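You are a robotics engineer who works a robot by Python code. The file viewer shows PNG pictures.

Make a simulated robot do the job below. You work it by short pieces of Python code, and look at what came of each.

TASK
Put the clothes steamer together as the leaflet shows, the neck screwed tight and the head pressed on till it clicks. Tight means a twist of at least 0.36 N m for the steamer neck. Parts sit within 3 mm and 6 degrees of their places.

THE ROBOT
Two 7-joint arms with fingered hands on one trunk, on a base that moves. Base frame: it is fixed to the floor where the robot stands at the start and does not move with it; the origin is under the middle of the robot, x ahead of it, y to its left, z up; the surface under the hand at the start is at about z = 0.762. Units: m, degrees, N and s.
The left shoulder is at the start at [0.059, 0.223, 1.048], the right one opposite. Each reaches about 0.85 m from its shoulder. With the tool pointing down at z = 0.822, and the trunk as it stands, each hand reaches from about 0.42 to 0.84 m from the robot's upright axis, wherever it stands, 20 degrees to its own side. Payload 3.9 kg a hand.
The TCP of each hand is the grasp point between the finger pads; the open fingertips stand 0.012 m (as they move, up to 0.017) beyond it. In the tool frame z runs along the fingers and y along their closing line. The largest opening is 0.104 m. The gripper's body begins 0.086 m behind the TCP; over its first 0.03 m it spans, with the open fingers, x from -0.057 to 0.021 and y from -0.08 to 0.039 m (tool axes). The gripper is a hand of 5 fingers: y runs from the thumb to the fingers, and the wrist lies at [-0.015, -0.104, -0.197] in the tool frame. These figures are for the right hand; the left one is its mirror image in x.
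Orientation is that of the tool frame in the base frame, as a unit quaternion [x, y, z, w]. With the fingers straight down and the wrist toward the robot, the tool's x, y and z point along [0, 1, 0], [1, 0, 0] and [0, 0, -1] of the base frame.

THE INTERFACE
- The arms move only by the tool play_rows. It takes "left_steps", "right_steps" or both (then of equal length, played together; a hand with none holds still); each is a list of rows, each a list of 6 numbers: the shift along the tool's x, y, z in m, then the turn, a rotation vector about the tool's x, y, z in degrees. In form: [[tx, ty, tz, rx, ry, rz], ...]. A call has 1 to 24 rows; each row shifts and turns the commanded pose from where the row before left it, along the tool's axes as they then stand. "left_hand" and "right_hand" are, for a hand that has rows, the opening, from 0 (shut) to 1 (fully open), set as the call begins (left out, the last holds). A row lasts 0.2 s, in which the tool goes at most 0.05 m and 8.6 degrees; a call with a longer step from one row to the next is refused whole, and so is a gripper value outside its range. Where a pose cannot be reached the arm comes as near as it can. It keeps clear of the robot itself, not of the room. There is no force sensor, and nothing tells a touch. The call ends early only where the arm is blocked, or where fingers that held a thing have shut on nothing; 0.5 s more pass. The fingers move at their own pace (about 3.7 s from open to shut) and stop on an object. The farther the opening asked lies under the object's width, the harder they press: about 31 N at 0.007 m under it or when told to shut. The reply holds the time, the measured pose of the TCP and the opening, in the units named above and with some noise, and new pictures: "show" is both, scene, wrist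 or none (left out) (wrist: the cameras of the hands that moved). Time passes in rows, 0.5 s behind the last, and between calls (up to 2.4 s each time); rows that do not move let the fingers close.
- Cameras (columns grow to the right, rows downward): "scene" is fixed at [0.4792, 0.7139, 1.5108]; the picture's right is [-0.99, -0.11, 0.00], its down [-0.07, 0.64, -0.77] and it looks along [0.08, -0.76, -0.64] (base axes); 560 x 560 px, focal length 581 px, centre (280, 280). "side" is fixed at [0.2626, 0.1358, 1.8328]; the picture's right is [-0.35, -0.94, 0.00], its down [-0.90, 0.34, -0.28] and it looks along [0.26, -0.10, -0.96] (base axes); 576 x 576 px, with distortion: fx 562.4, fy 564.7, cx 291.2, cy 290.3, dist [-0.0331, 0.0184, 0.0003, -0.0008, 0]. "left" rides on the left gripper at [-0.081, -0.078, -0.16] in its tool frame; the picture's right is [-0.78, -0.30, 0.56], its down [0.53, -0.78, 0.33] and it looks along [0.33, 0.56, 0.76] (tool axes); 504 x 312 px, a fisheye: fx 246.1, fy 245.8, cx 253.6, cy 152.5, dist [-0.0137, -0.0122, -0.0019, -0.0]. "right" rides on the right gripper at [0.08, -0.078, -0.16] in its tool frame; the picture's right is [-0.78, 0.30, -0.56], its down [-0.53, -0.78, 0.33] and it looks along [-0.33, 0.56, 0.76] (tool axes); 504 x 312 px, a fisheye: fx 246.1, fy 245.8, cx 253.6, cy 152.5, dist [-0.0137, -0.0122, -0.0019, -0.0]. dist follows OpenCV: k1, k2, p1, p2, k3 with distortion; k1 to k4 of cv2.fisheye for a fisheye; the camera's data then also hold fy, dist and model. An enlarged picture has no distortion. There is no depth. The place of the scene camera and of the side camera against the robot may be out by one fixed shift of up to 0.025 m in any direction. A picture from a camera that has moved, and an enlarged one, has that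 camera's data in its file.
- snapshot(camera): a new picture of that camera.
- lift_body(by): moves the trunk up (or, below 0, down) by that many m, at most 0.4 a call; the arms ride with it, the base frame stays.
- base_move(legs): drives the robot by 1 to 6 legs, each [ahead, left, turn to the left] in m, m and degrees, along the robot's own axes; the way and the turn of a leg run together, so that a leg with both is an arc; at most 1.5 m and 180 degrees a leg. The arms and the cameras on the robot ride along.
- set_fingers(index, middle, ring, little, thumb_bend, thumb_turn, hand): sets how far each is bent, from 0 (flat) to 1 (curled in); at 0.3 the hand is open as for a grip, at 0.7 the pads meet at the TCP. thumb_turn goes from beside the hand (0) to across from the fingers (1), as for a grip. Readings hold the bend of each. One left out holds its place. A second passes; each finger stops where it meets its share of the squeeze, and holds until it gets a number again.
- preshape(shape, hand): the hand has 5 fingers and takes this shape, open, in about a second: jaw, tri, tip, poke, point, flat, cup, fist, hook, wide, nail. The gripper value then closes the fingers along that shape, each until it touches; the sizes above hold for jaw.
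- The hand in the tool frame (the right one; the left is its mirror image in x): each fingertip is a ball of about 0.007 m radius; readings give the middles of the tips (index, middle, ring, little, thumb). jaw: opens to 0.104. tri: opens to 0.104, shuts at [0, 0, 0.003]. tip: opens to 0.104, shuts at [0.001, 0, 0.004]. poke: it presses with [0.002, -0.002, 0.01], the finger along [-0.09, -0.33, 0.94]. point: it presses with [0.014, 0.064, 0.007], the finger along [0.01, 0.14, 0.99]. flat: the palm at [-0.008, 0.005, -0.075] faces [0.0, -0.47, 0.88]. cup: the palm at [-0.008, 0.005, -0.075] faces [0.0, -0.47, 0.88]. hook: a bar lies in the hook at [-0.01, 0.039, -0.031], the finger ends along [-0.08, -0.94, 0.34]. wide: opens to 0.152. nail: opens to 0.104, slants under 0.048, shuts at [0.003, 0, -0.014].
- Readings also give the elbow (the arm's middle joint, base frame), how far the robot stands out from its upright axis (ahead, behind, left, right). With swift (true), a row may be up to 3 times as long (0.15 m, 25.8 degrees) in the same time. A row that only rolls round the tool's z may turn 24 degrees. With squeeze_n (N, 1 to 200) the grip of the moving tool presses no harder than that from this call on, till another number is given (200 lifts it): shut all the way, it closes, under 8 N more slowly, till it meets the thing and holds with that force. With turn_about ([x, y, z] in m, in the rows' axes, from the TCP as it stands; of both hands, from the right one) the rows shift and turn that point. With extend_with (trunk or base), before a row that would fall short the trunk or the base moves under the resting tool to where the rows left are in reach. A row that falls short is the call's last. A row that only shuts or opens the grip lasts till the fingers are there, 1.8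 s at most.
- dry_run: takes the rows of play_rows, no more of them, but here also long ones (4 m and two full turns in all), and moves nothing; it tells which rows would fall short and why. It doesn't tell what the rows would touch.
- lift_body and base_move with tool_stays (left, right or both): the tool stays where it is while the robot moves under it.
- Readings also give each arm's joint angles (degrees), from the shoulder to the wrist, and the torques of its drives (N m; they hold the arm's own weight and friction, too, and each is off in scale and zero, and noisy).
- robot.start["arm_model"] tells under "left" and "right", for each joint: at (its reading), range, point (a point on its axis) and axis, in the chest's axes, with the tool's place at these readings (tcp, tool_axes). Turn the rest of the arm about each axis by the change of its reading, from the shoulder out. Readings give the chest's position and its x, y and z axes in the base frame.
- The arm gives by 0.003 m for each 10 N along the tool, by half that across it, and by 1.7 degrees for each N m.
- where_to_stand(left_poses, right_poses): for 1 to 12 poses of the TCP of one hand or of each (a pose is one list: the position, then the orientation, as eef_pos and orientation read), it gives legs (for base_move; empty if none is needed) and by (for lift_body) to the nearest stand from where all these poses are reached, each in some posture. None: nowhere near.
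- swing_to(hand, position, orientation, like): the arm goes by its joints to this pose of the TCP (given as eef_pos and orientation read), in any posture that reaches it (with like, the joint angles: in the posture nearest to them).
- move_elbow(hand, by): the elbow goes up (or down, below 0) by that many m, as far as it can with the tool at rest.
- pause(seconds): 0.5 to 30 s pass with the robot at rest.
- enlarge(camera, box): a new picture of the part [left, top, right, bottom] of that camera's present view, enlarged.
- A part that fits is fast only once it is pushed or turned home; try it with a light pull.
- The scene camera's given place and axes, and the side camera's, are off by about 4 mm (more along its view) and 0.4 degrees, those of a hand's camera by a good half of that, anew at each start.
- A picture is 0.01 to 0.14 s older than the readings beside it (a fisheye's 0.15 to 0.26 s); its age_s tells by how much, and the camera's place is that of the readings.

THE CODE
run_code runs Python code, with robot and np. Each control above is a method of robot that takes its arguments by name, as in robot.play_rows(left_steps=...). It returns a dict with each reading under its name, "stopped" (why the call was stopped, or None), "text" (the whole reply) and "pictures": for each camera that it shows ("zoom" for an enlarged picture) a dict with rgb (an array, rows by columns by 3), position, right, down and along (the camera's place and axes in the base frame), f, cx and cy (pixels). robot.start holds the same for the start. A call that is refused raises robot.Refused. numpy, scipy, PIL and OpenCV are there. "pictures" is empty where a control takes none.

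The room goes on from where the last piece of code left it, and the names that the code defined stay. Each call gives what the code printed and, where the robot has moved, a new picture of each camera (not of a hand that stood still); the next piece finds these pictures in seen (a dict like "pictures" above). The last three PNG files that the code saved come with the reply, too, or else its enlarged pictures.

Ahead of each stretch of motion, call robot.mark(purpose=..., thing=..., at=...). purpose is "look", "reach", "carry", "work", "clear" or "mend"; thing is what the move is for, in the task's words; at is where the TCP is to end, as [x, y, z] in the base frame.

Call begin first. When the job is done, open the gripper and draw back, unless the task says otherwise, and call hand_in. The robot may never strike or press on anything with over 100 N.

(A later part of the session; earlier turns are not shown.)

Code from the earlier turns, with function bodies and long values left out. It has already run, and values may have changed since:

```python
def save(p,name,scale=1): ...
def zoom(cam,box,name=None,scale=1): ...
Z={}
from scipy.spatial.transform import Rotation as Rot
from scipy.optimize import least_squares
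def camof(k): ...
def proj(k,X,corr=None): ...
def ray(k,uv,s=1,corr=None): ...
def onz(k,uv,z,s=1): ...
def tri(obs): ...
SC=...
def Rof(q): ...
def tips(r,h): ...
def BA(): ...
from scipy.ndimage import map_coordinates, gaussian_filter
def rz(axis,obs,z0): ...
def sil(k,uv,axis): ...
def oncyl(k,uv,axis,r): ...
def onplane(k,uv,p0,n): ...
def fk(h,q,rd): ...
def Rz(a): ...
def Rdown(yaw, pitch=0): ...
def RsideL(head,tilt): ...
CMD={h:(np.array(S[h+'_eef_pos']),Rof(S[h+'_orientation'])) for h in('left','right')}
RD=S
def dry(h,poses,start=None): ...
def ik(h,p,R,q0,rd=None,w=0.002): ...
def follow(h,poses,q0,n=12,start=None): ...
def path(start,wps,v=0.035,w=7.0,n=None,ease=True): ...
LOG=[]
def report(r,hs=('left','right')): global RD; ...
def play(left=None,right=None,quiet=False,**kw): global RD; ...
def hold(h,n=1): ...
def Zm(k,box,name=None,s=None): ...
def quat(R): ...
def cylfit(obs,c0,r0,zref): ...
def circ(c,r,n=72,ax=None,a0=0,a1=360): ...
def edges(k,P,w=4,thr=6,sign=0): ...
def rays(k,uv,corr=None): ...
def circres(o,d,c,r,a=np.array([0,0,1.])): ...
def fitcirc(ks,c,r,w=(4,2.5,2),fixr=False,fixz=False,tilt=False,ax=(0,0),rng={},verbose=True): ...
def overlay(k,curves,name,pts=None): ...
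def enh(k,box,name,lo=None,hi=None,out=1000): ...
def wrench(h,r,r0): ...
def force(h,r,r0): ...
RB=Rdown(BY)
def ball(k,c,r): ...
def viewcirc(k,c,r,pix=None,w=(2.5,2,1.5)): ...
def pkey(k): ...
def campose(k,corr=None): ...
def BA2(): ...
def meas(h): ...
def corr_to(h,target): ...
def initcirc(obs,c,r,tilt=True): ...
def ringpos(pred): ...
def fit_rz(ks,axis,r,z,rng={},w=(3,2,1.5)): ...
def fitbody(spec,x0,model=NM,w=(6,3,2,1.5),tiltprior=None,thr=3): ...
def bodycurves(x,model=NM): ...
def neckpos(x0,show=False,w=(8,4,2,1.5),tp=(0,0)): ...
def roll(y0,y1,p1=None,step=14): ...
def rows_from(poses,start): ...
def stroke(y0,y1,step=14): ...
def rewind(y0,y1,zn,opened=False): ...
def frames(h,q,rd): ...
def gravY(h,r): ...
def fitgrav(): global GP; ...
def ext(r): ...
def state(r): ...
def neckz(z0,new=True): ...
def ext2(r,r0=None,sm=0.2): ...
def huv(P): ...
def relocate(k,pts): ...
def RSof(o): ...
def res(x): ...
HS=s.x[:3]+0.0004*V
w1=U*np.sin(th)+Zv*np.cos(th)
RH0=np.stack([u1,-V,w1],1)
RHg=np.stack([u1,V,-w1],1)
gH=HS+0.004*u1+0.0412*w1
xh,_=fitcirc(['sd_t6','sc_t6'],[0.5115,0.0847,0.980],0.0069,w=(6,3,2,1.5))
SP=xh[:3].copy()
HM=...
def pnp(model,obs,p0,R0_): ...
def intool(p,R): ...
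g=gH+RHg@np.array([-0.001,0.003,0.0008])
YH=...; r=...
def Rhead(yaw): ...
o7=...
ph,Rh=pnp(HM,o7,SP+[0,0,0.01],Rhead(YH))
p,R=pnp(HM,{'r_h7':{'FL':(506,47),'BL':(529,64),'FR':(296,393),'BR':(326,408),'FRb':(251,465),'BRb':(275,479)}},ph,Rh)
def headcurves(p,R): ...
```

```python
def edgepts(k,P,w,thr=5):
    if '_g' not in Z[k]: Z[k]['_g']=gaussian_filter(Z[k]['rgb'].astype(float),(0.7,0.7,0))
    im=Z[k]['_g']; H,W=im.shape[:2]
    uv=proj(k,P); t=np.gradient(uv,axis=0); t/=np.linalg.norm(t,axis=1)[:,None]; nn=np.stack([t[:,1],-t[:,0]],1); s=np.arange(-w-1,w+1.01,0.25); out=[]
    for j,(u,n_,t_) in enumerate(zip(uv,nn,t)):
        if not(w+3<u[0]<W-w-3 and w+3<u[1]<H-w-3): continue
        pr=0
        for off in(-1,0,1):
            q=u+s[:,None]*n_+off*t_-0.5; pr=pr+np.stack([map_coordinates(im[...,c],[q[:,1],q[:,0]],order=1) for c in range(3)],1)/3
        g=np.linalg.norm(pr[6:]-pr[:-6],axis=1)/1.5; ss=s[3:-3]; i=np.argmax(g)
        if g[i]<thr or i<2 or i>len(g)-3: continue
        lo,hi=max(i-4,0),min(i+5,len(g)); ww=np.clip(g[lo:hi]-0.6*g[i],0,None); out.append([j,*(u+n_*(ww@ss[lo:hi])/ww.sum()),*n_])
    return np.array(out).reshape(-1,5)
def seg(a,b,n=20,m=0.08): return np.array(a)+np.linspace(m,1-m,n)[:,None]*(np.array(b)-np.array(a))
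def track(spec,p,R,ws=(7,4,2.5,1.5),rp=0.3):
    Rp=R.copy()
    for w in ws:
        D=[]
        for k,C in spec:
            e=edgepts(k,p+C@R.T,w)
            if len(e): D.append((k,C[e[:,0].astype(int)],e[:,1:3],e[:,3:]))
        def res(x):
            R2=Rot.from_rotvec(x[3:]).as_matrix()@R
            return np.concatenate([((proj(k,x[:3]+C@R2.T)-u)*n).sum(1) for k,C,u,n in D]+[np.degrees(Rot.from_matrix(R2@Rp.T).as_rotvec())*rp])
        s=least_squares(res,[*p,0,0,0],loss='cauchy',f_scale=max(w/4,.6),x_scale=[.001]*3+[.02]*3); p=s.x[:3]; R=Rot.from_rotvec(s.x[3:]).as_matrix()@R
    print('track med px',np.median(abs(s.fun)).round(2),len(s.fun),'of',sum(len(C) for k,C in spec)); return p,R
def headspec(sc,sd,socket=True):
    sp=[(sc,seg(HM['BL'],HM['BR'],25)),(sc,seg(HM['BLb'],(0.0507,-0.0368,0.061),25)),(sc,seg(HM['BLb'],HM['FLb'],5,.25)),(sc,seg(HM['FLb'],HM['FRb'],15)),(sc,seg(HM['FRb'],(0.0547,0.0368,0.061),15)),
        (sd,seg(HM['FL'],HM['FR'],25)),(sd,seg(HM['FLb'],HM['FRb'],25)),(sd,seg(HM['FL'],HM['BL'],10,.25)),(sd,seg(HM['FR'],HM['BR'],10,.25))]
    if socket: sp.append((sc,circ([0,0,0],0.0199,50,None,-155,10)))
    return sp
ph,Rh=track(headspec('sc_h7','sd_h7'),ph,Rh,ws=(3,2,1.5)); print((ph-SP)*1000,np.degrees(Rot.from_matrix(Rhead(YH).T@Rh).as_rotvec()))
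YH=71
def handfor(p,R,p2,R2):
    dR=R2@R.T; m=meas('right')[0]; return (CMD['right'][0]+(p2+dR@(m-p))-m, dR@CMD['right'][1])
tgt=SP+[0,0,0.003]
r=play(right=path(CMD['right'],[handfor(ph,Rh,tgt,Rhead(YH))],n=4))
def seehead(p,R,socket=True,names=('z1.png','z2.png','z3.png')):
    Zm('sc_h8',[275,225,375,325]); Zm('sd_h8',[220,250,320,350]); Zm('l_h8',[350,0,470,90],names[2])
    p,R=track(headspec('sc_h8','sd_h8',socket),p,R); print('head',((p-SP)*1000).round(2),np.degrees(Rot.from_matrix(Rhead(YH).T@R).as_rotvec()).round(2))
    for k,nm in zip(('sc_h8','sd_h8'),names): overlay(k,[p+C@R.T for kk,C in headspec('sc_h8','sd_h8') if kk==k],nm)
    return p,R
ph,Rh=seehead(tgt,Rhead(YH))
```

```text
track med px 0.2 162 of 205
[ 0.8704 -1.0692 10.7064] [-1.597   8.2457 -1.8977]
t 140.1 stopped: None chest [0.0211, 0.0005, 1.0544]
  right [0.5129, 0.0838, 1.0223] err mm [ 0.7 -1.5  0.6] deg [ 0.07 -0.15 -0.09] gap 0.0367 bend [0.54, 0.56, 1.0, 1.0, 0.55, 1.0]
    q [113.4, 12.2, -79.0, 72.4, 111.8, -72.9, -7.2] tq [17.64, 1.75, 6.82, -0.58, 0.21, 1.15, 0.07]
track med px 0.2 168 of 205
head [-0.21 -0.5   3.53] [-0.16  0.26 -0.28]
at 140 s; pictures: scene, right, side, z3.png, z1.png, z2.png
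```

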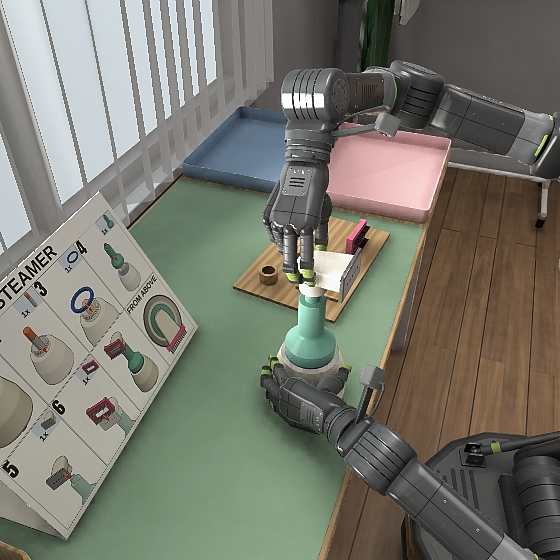

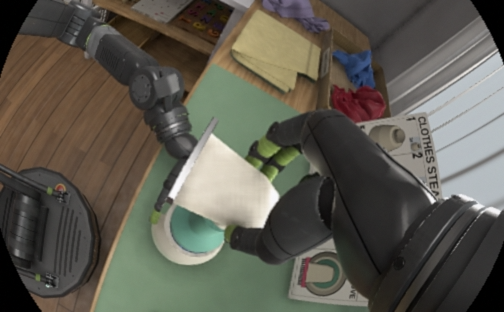

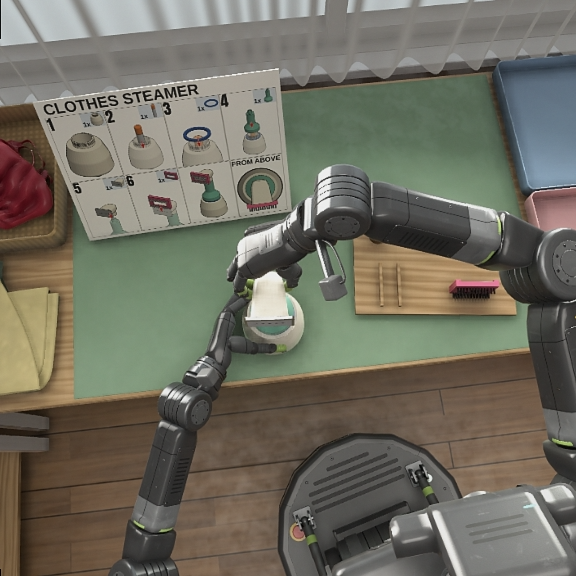

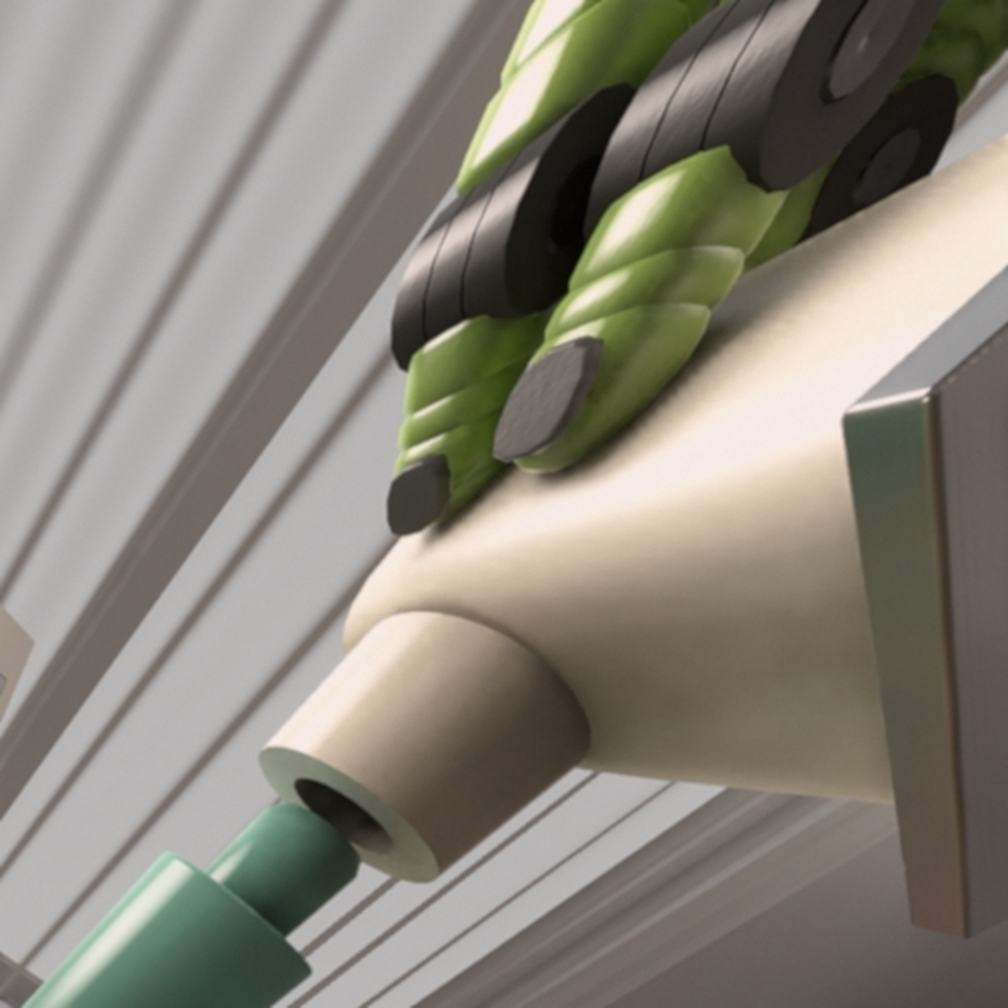

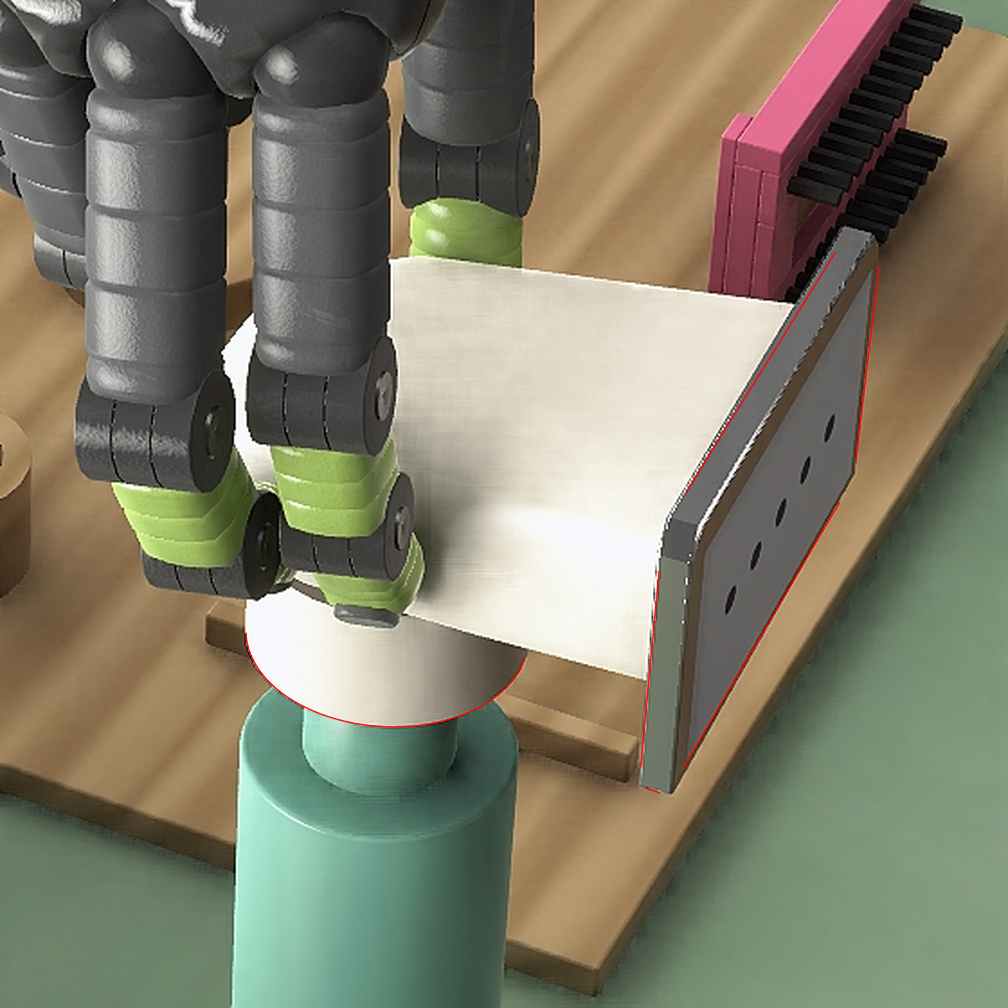

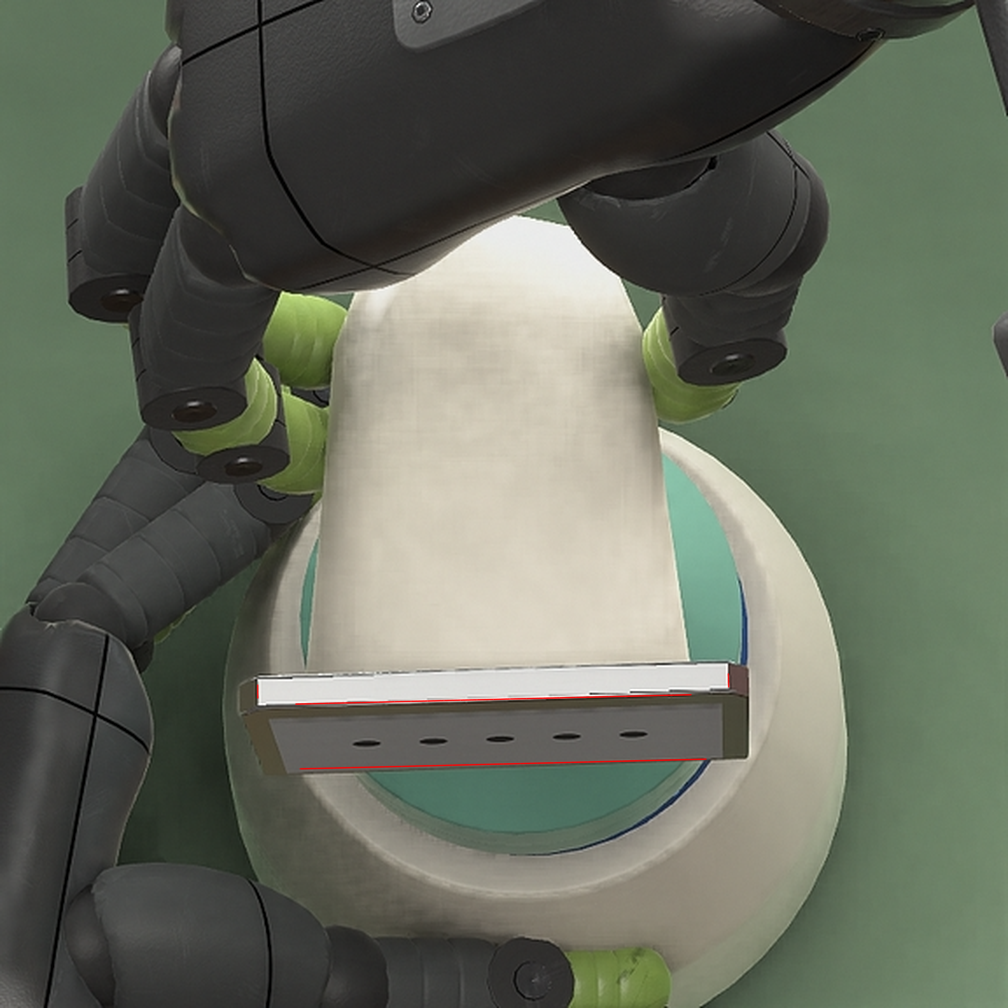

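```python
def down(dz,n,dxy=(0,0),**kw):
    p,R=CMD['right']; return play(right=[(p+np.array([dxy[0],dxy[1],-dz*(i+1)/n]),R) for i in range(n)],**kw)
rH0=RD
robot.mark(purpose='work',thing='steamer head',at=(CMD['right'][0]-[0,0,0.021]).tolist())
r=down(0.012,4,(0.0002,0.0004)); print(ext2(r,rH0))
ph,Rh=seehead(ph+[0,0,-0.0115],Rh)
if ph[2]-SP[2]<-0.006:
    r=down(0.009,3); print(ext2(r,rH0))
    ph,Rh=seehead(ph+[0,0,r['right_eef_pos'][2]-LOG[-2]['right_eef_pos'][2]],Rh)
```

```text
t 141.2 stopped: None chest [0.021, 0.0004, 1.0539]
  right [0.5126, 0.0851, 1.0126] err mm [ 0.2 -0.6  2.9] deg [ 0.05 -0.26 -0.09] gap 0.0367 bend [0.54, 0.56, 1.0, 1.0, 0.55, 1.0]
    q [113.4, 12.6, -80.8, 73.4, 112.4, -71.0, -7.5] tq [15.95, 1.24, 5.18, -1.18, 0.06, 0.62, -0.11]
(array([ 1.08, -0.76, -3.53, -0.  ,  0.26,  0.29]), np.float64(0.1))
track med px 0.19 170 of 205
head [ 0.1   0.07 -6.44] [-0.13  0.44 -0.37]
t 142.1 stopped: None chest [0.0206, 0.0003, 1.054]
  right [0.5128, 0.0847, 1.0072] err mm [ 0.4 -1.   6.5] deg [ 0.29 -0.18 -0.22] gap 0.0368 bend [0.54, 0.56, 1.0, 1.0, 0.55, 1.0]
    q [112.6, 12.9, -80.9, 74.0, 111.8, -70.3, -7.3] tq [13.81, 0.97, 3.99, -0.27, -0.13, 0.06, -0.19]
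(array([-0.06, -1.34, -7.6 , -0.01,  0.14,  0.26]), np.float64(0.11))
track med px 0.22 172 of 205
head [  0.04  -0.08 -11.87] [0.99 0.58 0.11]
at 142 s; pictures: scene, right, side, z3.png, z1.png, z2.png
```

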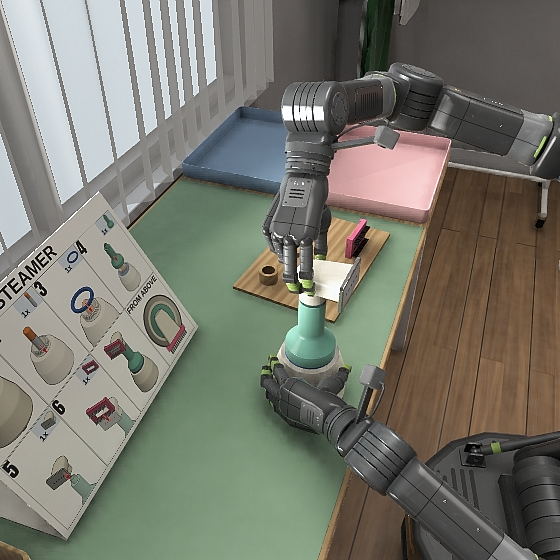

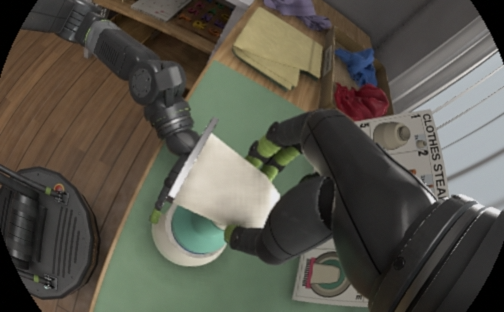

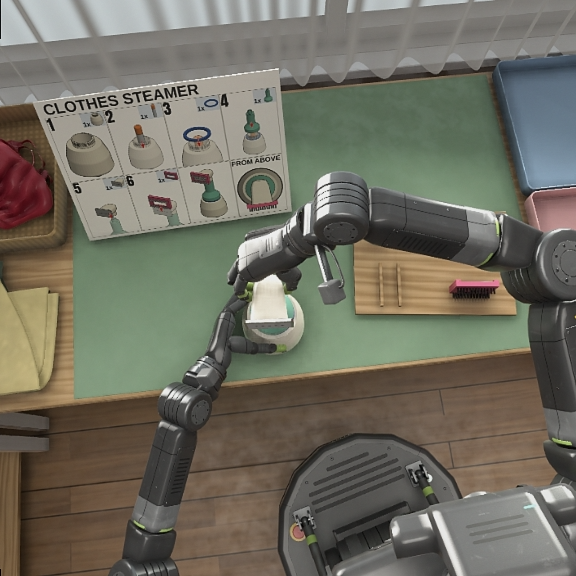

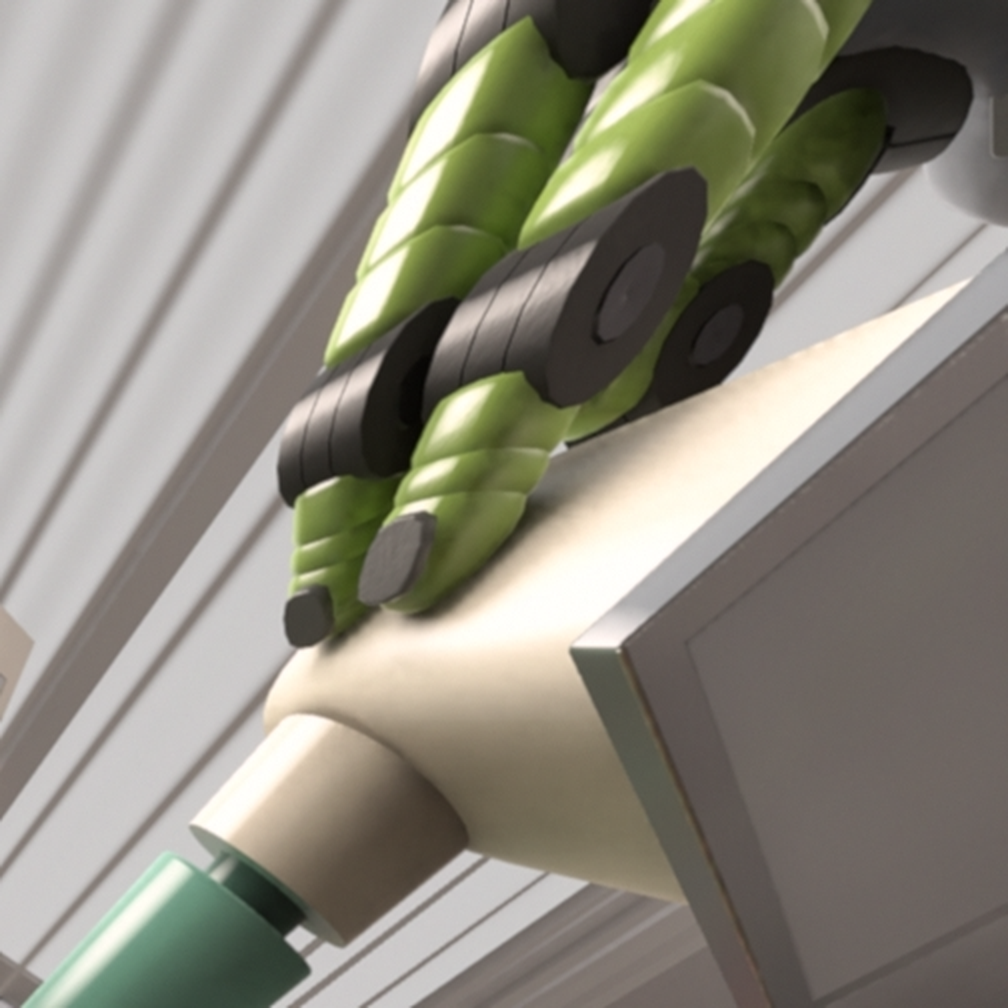

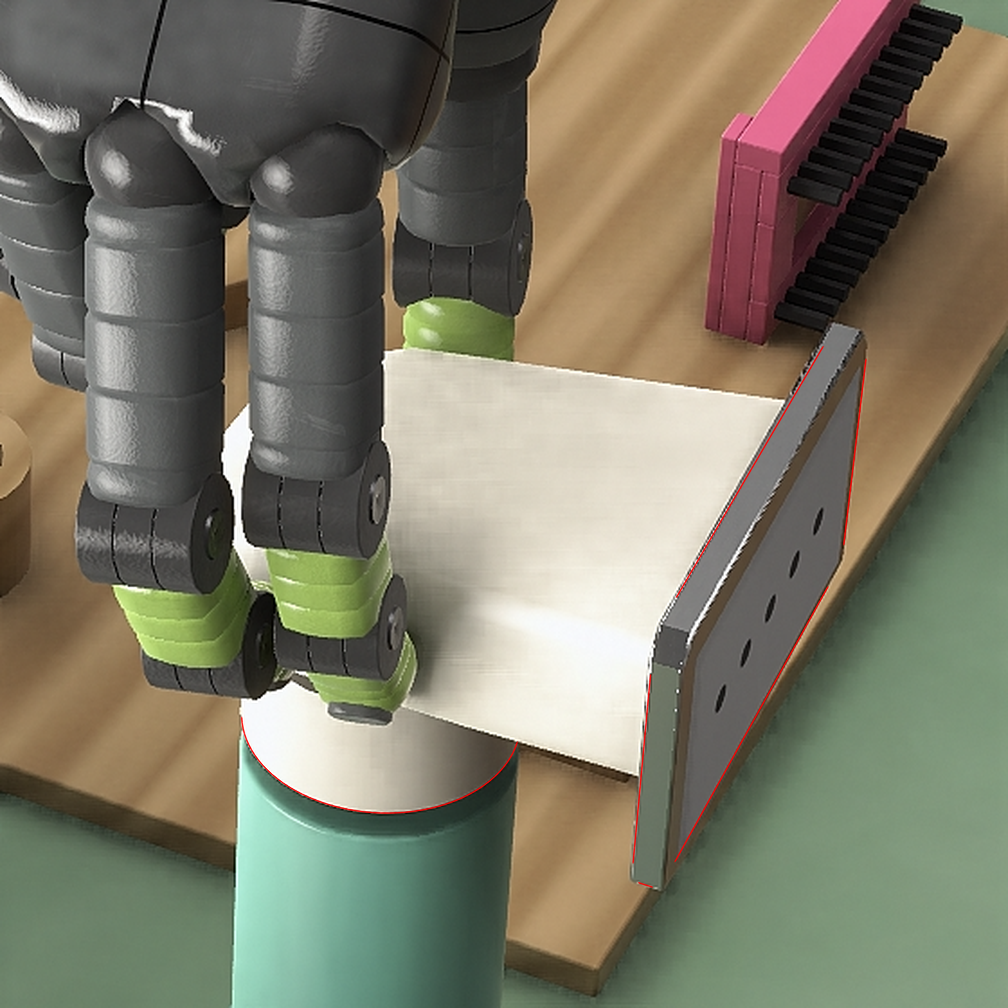

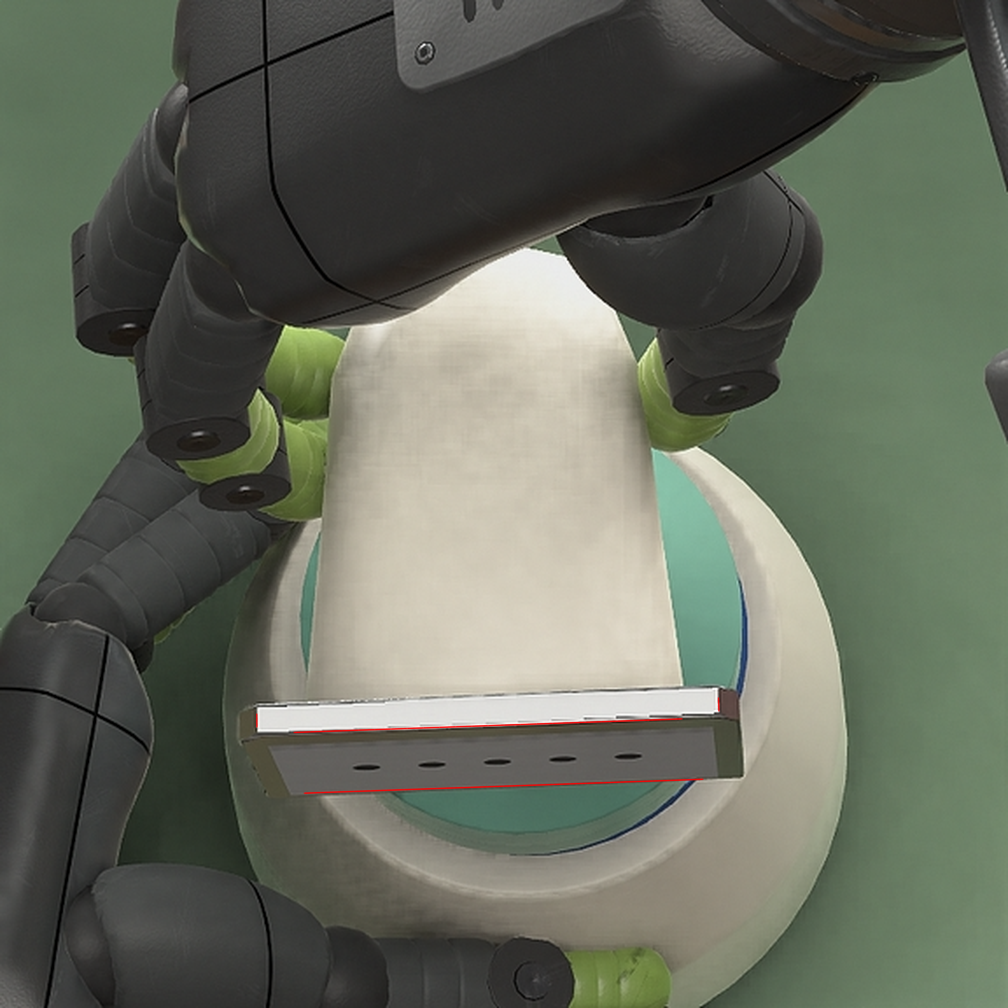

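```python
for i in range(2):
    r=down(0.006,3); print(ext2(r,rH0),r['right_fingertips'])
    ph,Rh=seehead(ph+[0,0,r['right_eef_pos'][2]-LOG[-2]['right_eef_pos'][2]],Rh)
    if ph[2]-SP[2]<-0.0168: break
```

```text
t 143.2 stopped: None chest [0.02, 0.002, 1.0533]
  right [0.513, 0.0847, 1.0017] err mm [ 0.6 -1.   7. ] deg [ 0.29 -0.18 -0.22] gap 0.0369 bend [0.54, 0.56, 1.0, 1.0, 0.55, 1.0]
    q [112.1, 13.0, -81.0, 74.3, 111.4, -69.8, -7.4] tq [12.33, 1.24, 2.8, 0.03, -0.39, 0.12, -0.22]
(array([  0.69,  -0.39, -11.03,   0.1 ,   0.1 ,   0.22]), np.float64(0.11)) [[0.008, 0.0288, 0.0044], [-0.008, 0.0264, 0.0022], [-0.0252, -0.0035, -0.0662], [-0.0367, -0.0046, -0.0694], [-0.0004, -0.0296, 0.0027]]
track med px 0.18 164 of 205
head [  0.02  -0.48 -16.68] [1.5  0.1  0.32]
t 144.1 stopped: None chest [0.0195, 0.0016, 1.0535]
  right [0.5126, 0.0837, 1.0009] err mm [ 0.2 -2.  12.2] deg [ 0.6  -0.46 -0.14] gap 0.0372 bend [0.54, 0.57, 1.0, 1.0, 0.55, 1.0]
    q [111.8, 13.2, -80.9, 74.7, 111.1, -69.4, -7.4] tq [9.37, -0.11, 0.08, 0.88, -0.57, -0.43, -0.29]
(array([  0.04,   0.87, -18.06,   0.06,   0.09,   0.23]), np.float64(0.11)) [[0.008, 0.0288, 0.0044], [-0.0093, 0.025, 0.0031], [-0.0252, -0.0035, -0.0662], [-0.0367, -0.0046, -0.0694], [-0.0004, -0.0296, 0.0027]]
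track med px 0.32 158 of 205
head [ -0.     0.69 -16.67] [-0.38  0.03  0.4 ]
at 144 s; pictures: scene, right, side, z3.png, z1.png, z2.png
```

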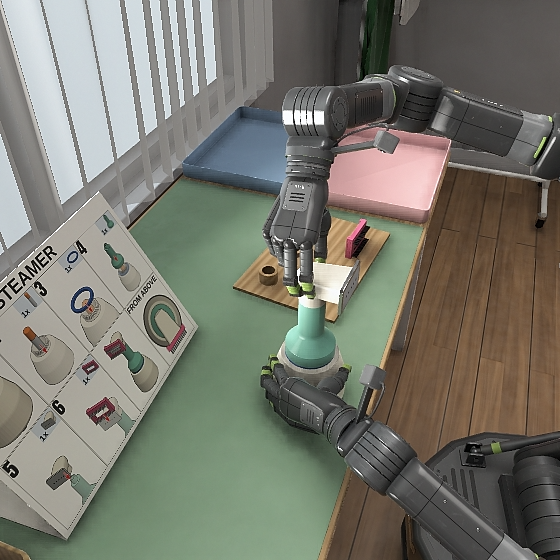

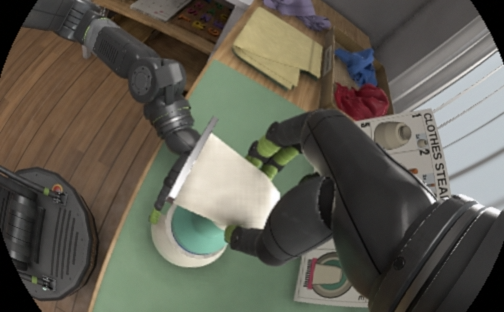

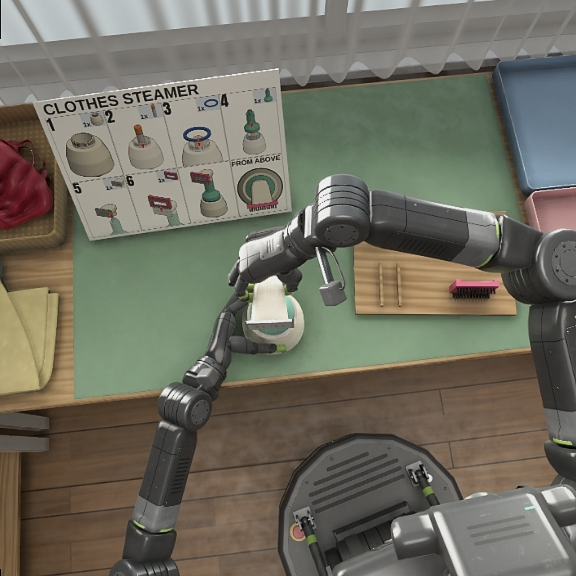

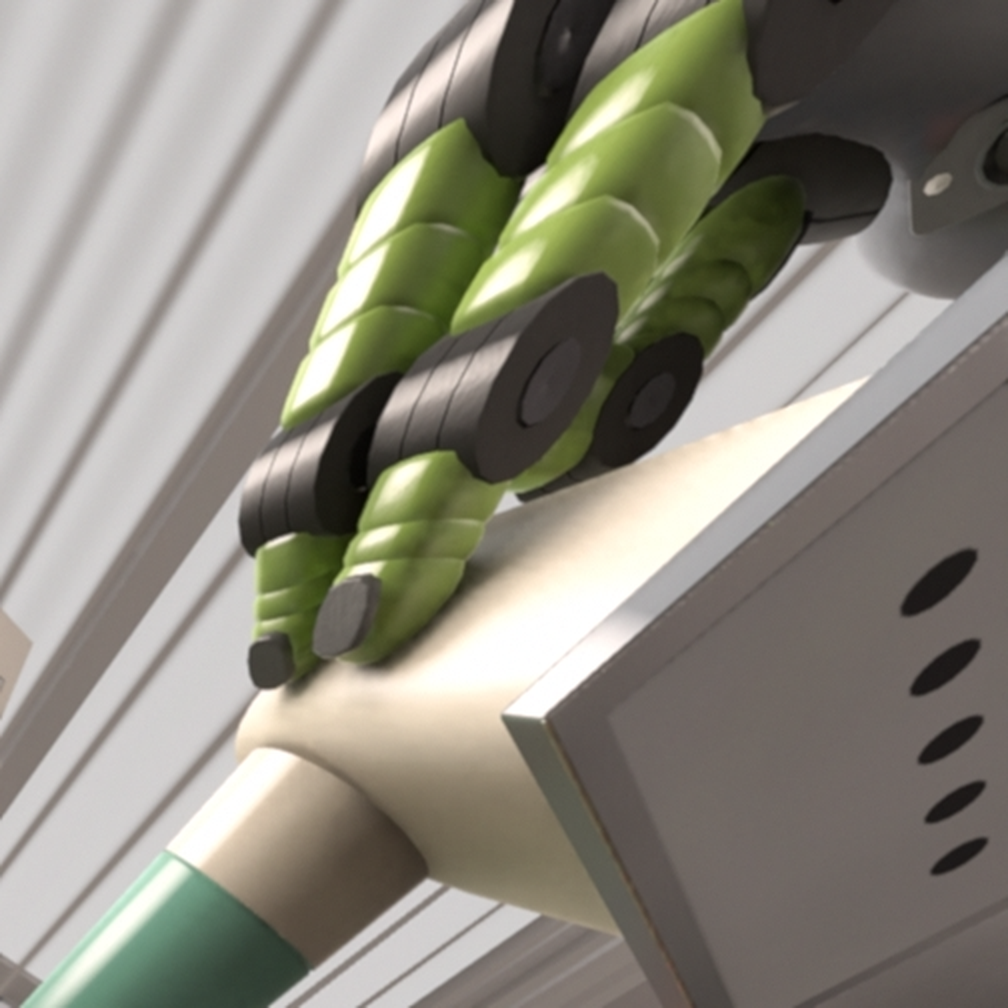

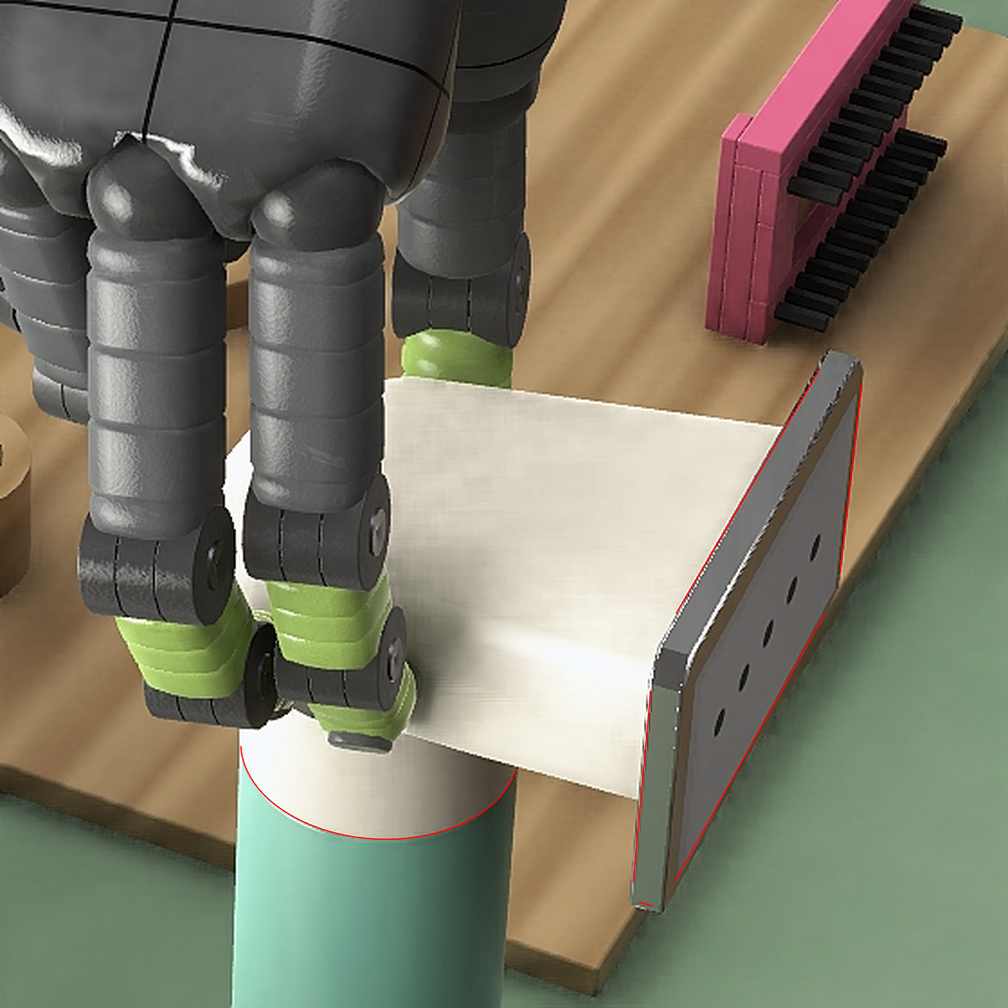

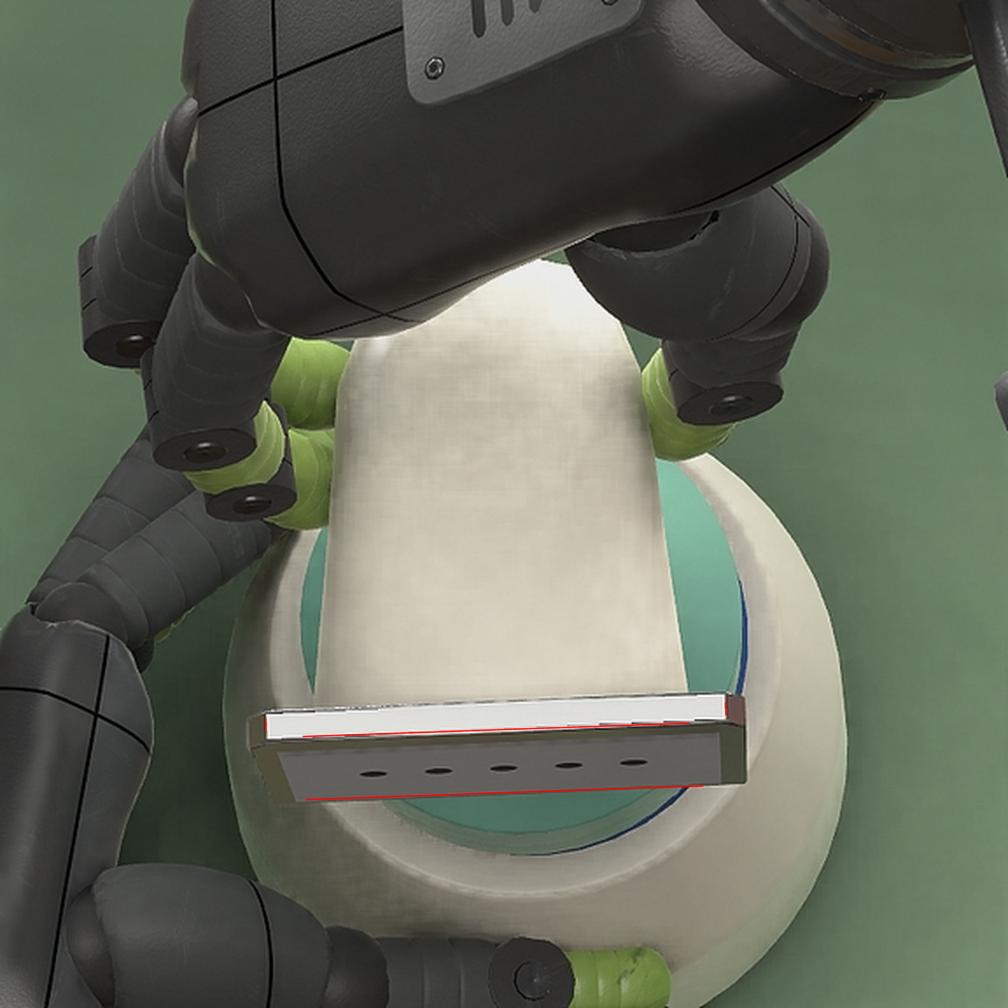

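```python
robot.mark(purpose='work',thing='steamer head',at=(CMD['right'][0]+[0,0,0.017]).tolist())
r=down(-0.017,4); print(ext2(r,rH0),r['right_fingertips']); report(r,['left'])
ph,Rh=seehead(ph,Rh); Zm('l_h9',[365,15,435,75],'z3.png');
```

```text
t 145.4 stopped: None chest [0.0216, 0.0016, 1.0533]
  right [0.5124, 0.0853, 1.0027] err mm [ 0.  -0.4 -3. ] deg [-0.02 -0.02 -0.09] gap 0.0359 bend [0.54, 0.56, 1.0, 1.0, 0.55, 1.0]
    q [112.3, 12.9, -80.5, 74.3, 111.2, -70.7, -7.1] tq [22.87, 2.99, 10.74, -1.17, 0.84, 1.82, 0.17]
(array([-0.72, -1.56, 10.88,  0.01, -0.  ,  0.04]), np.float64(0.1)) [[0.008, 0.0288, 0.0044], [-0.0085, 0.0258, 0.0045], [-0.0252, -0.0035, -0.0662], [-0.0367, -0.0046, -0.0694], [-0.0017, -0.0302, 0.0031]]
t 145.4 stopped: None chest [0.0216, 0.0016, 1.0533]
  left [0.5123, 0.0873, 0.8206] err mm [-0.7  1.8  1.6] deg [-0.12 -0.59 -0.28] gap 0.0984 bend [0.32, 0.3, 0.29, 0.3, 0.36, 0.96]
    q [29.5, 43.5, -29.6, 110.7, 76.9, -31.6, 48.2] tq [8.8, 7.26, 4.13, 3.81, -0.36, 0.55, -0.13]
track med px 0.2 161 of 205
head [  0.6   -0.36 -17.13] [0.23 0.27 0.68]
at 145 s; pictures: scene, side, z1.png, z2.png, z3.png
```

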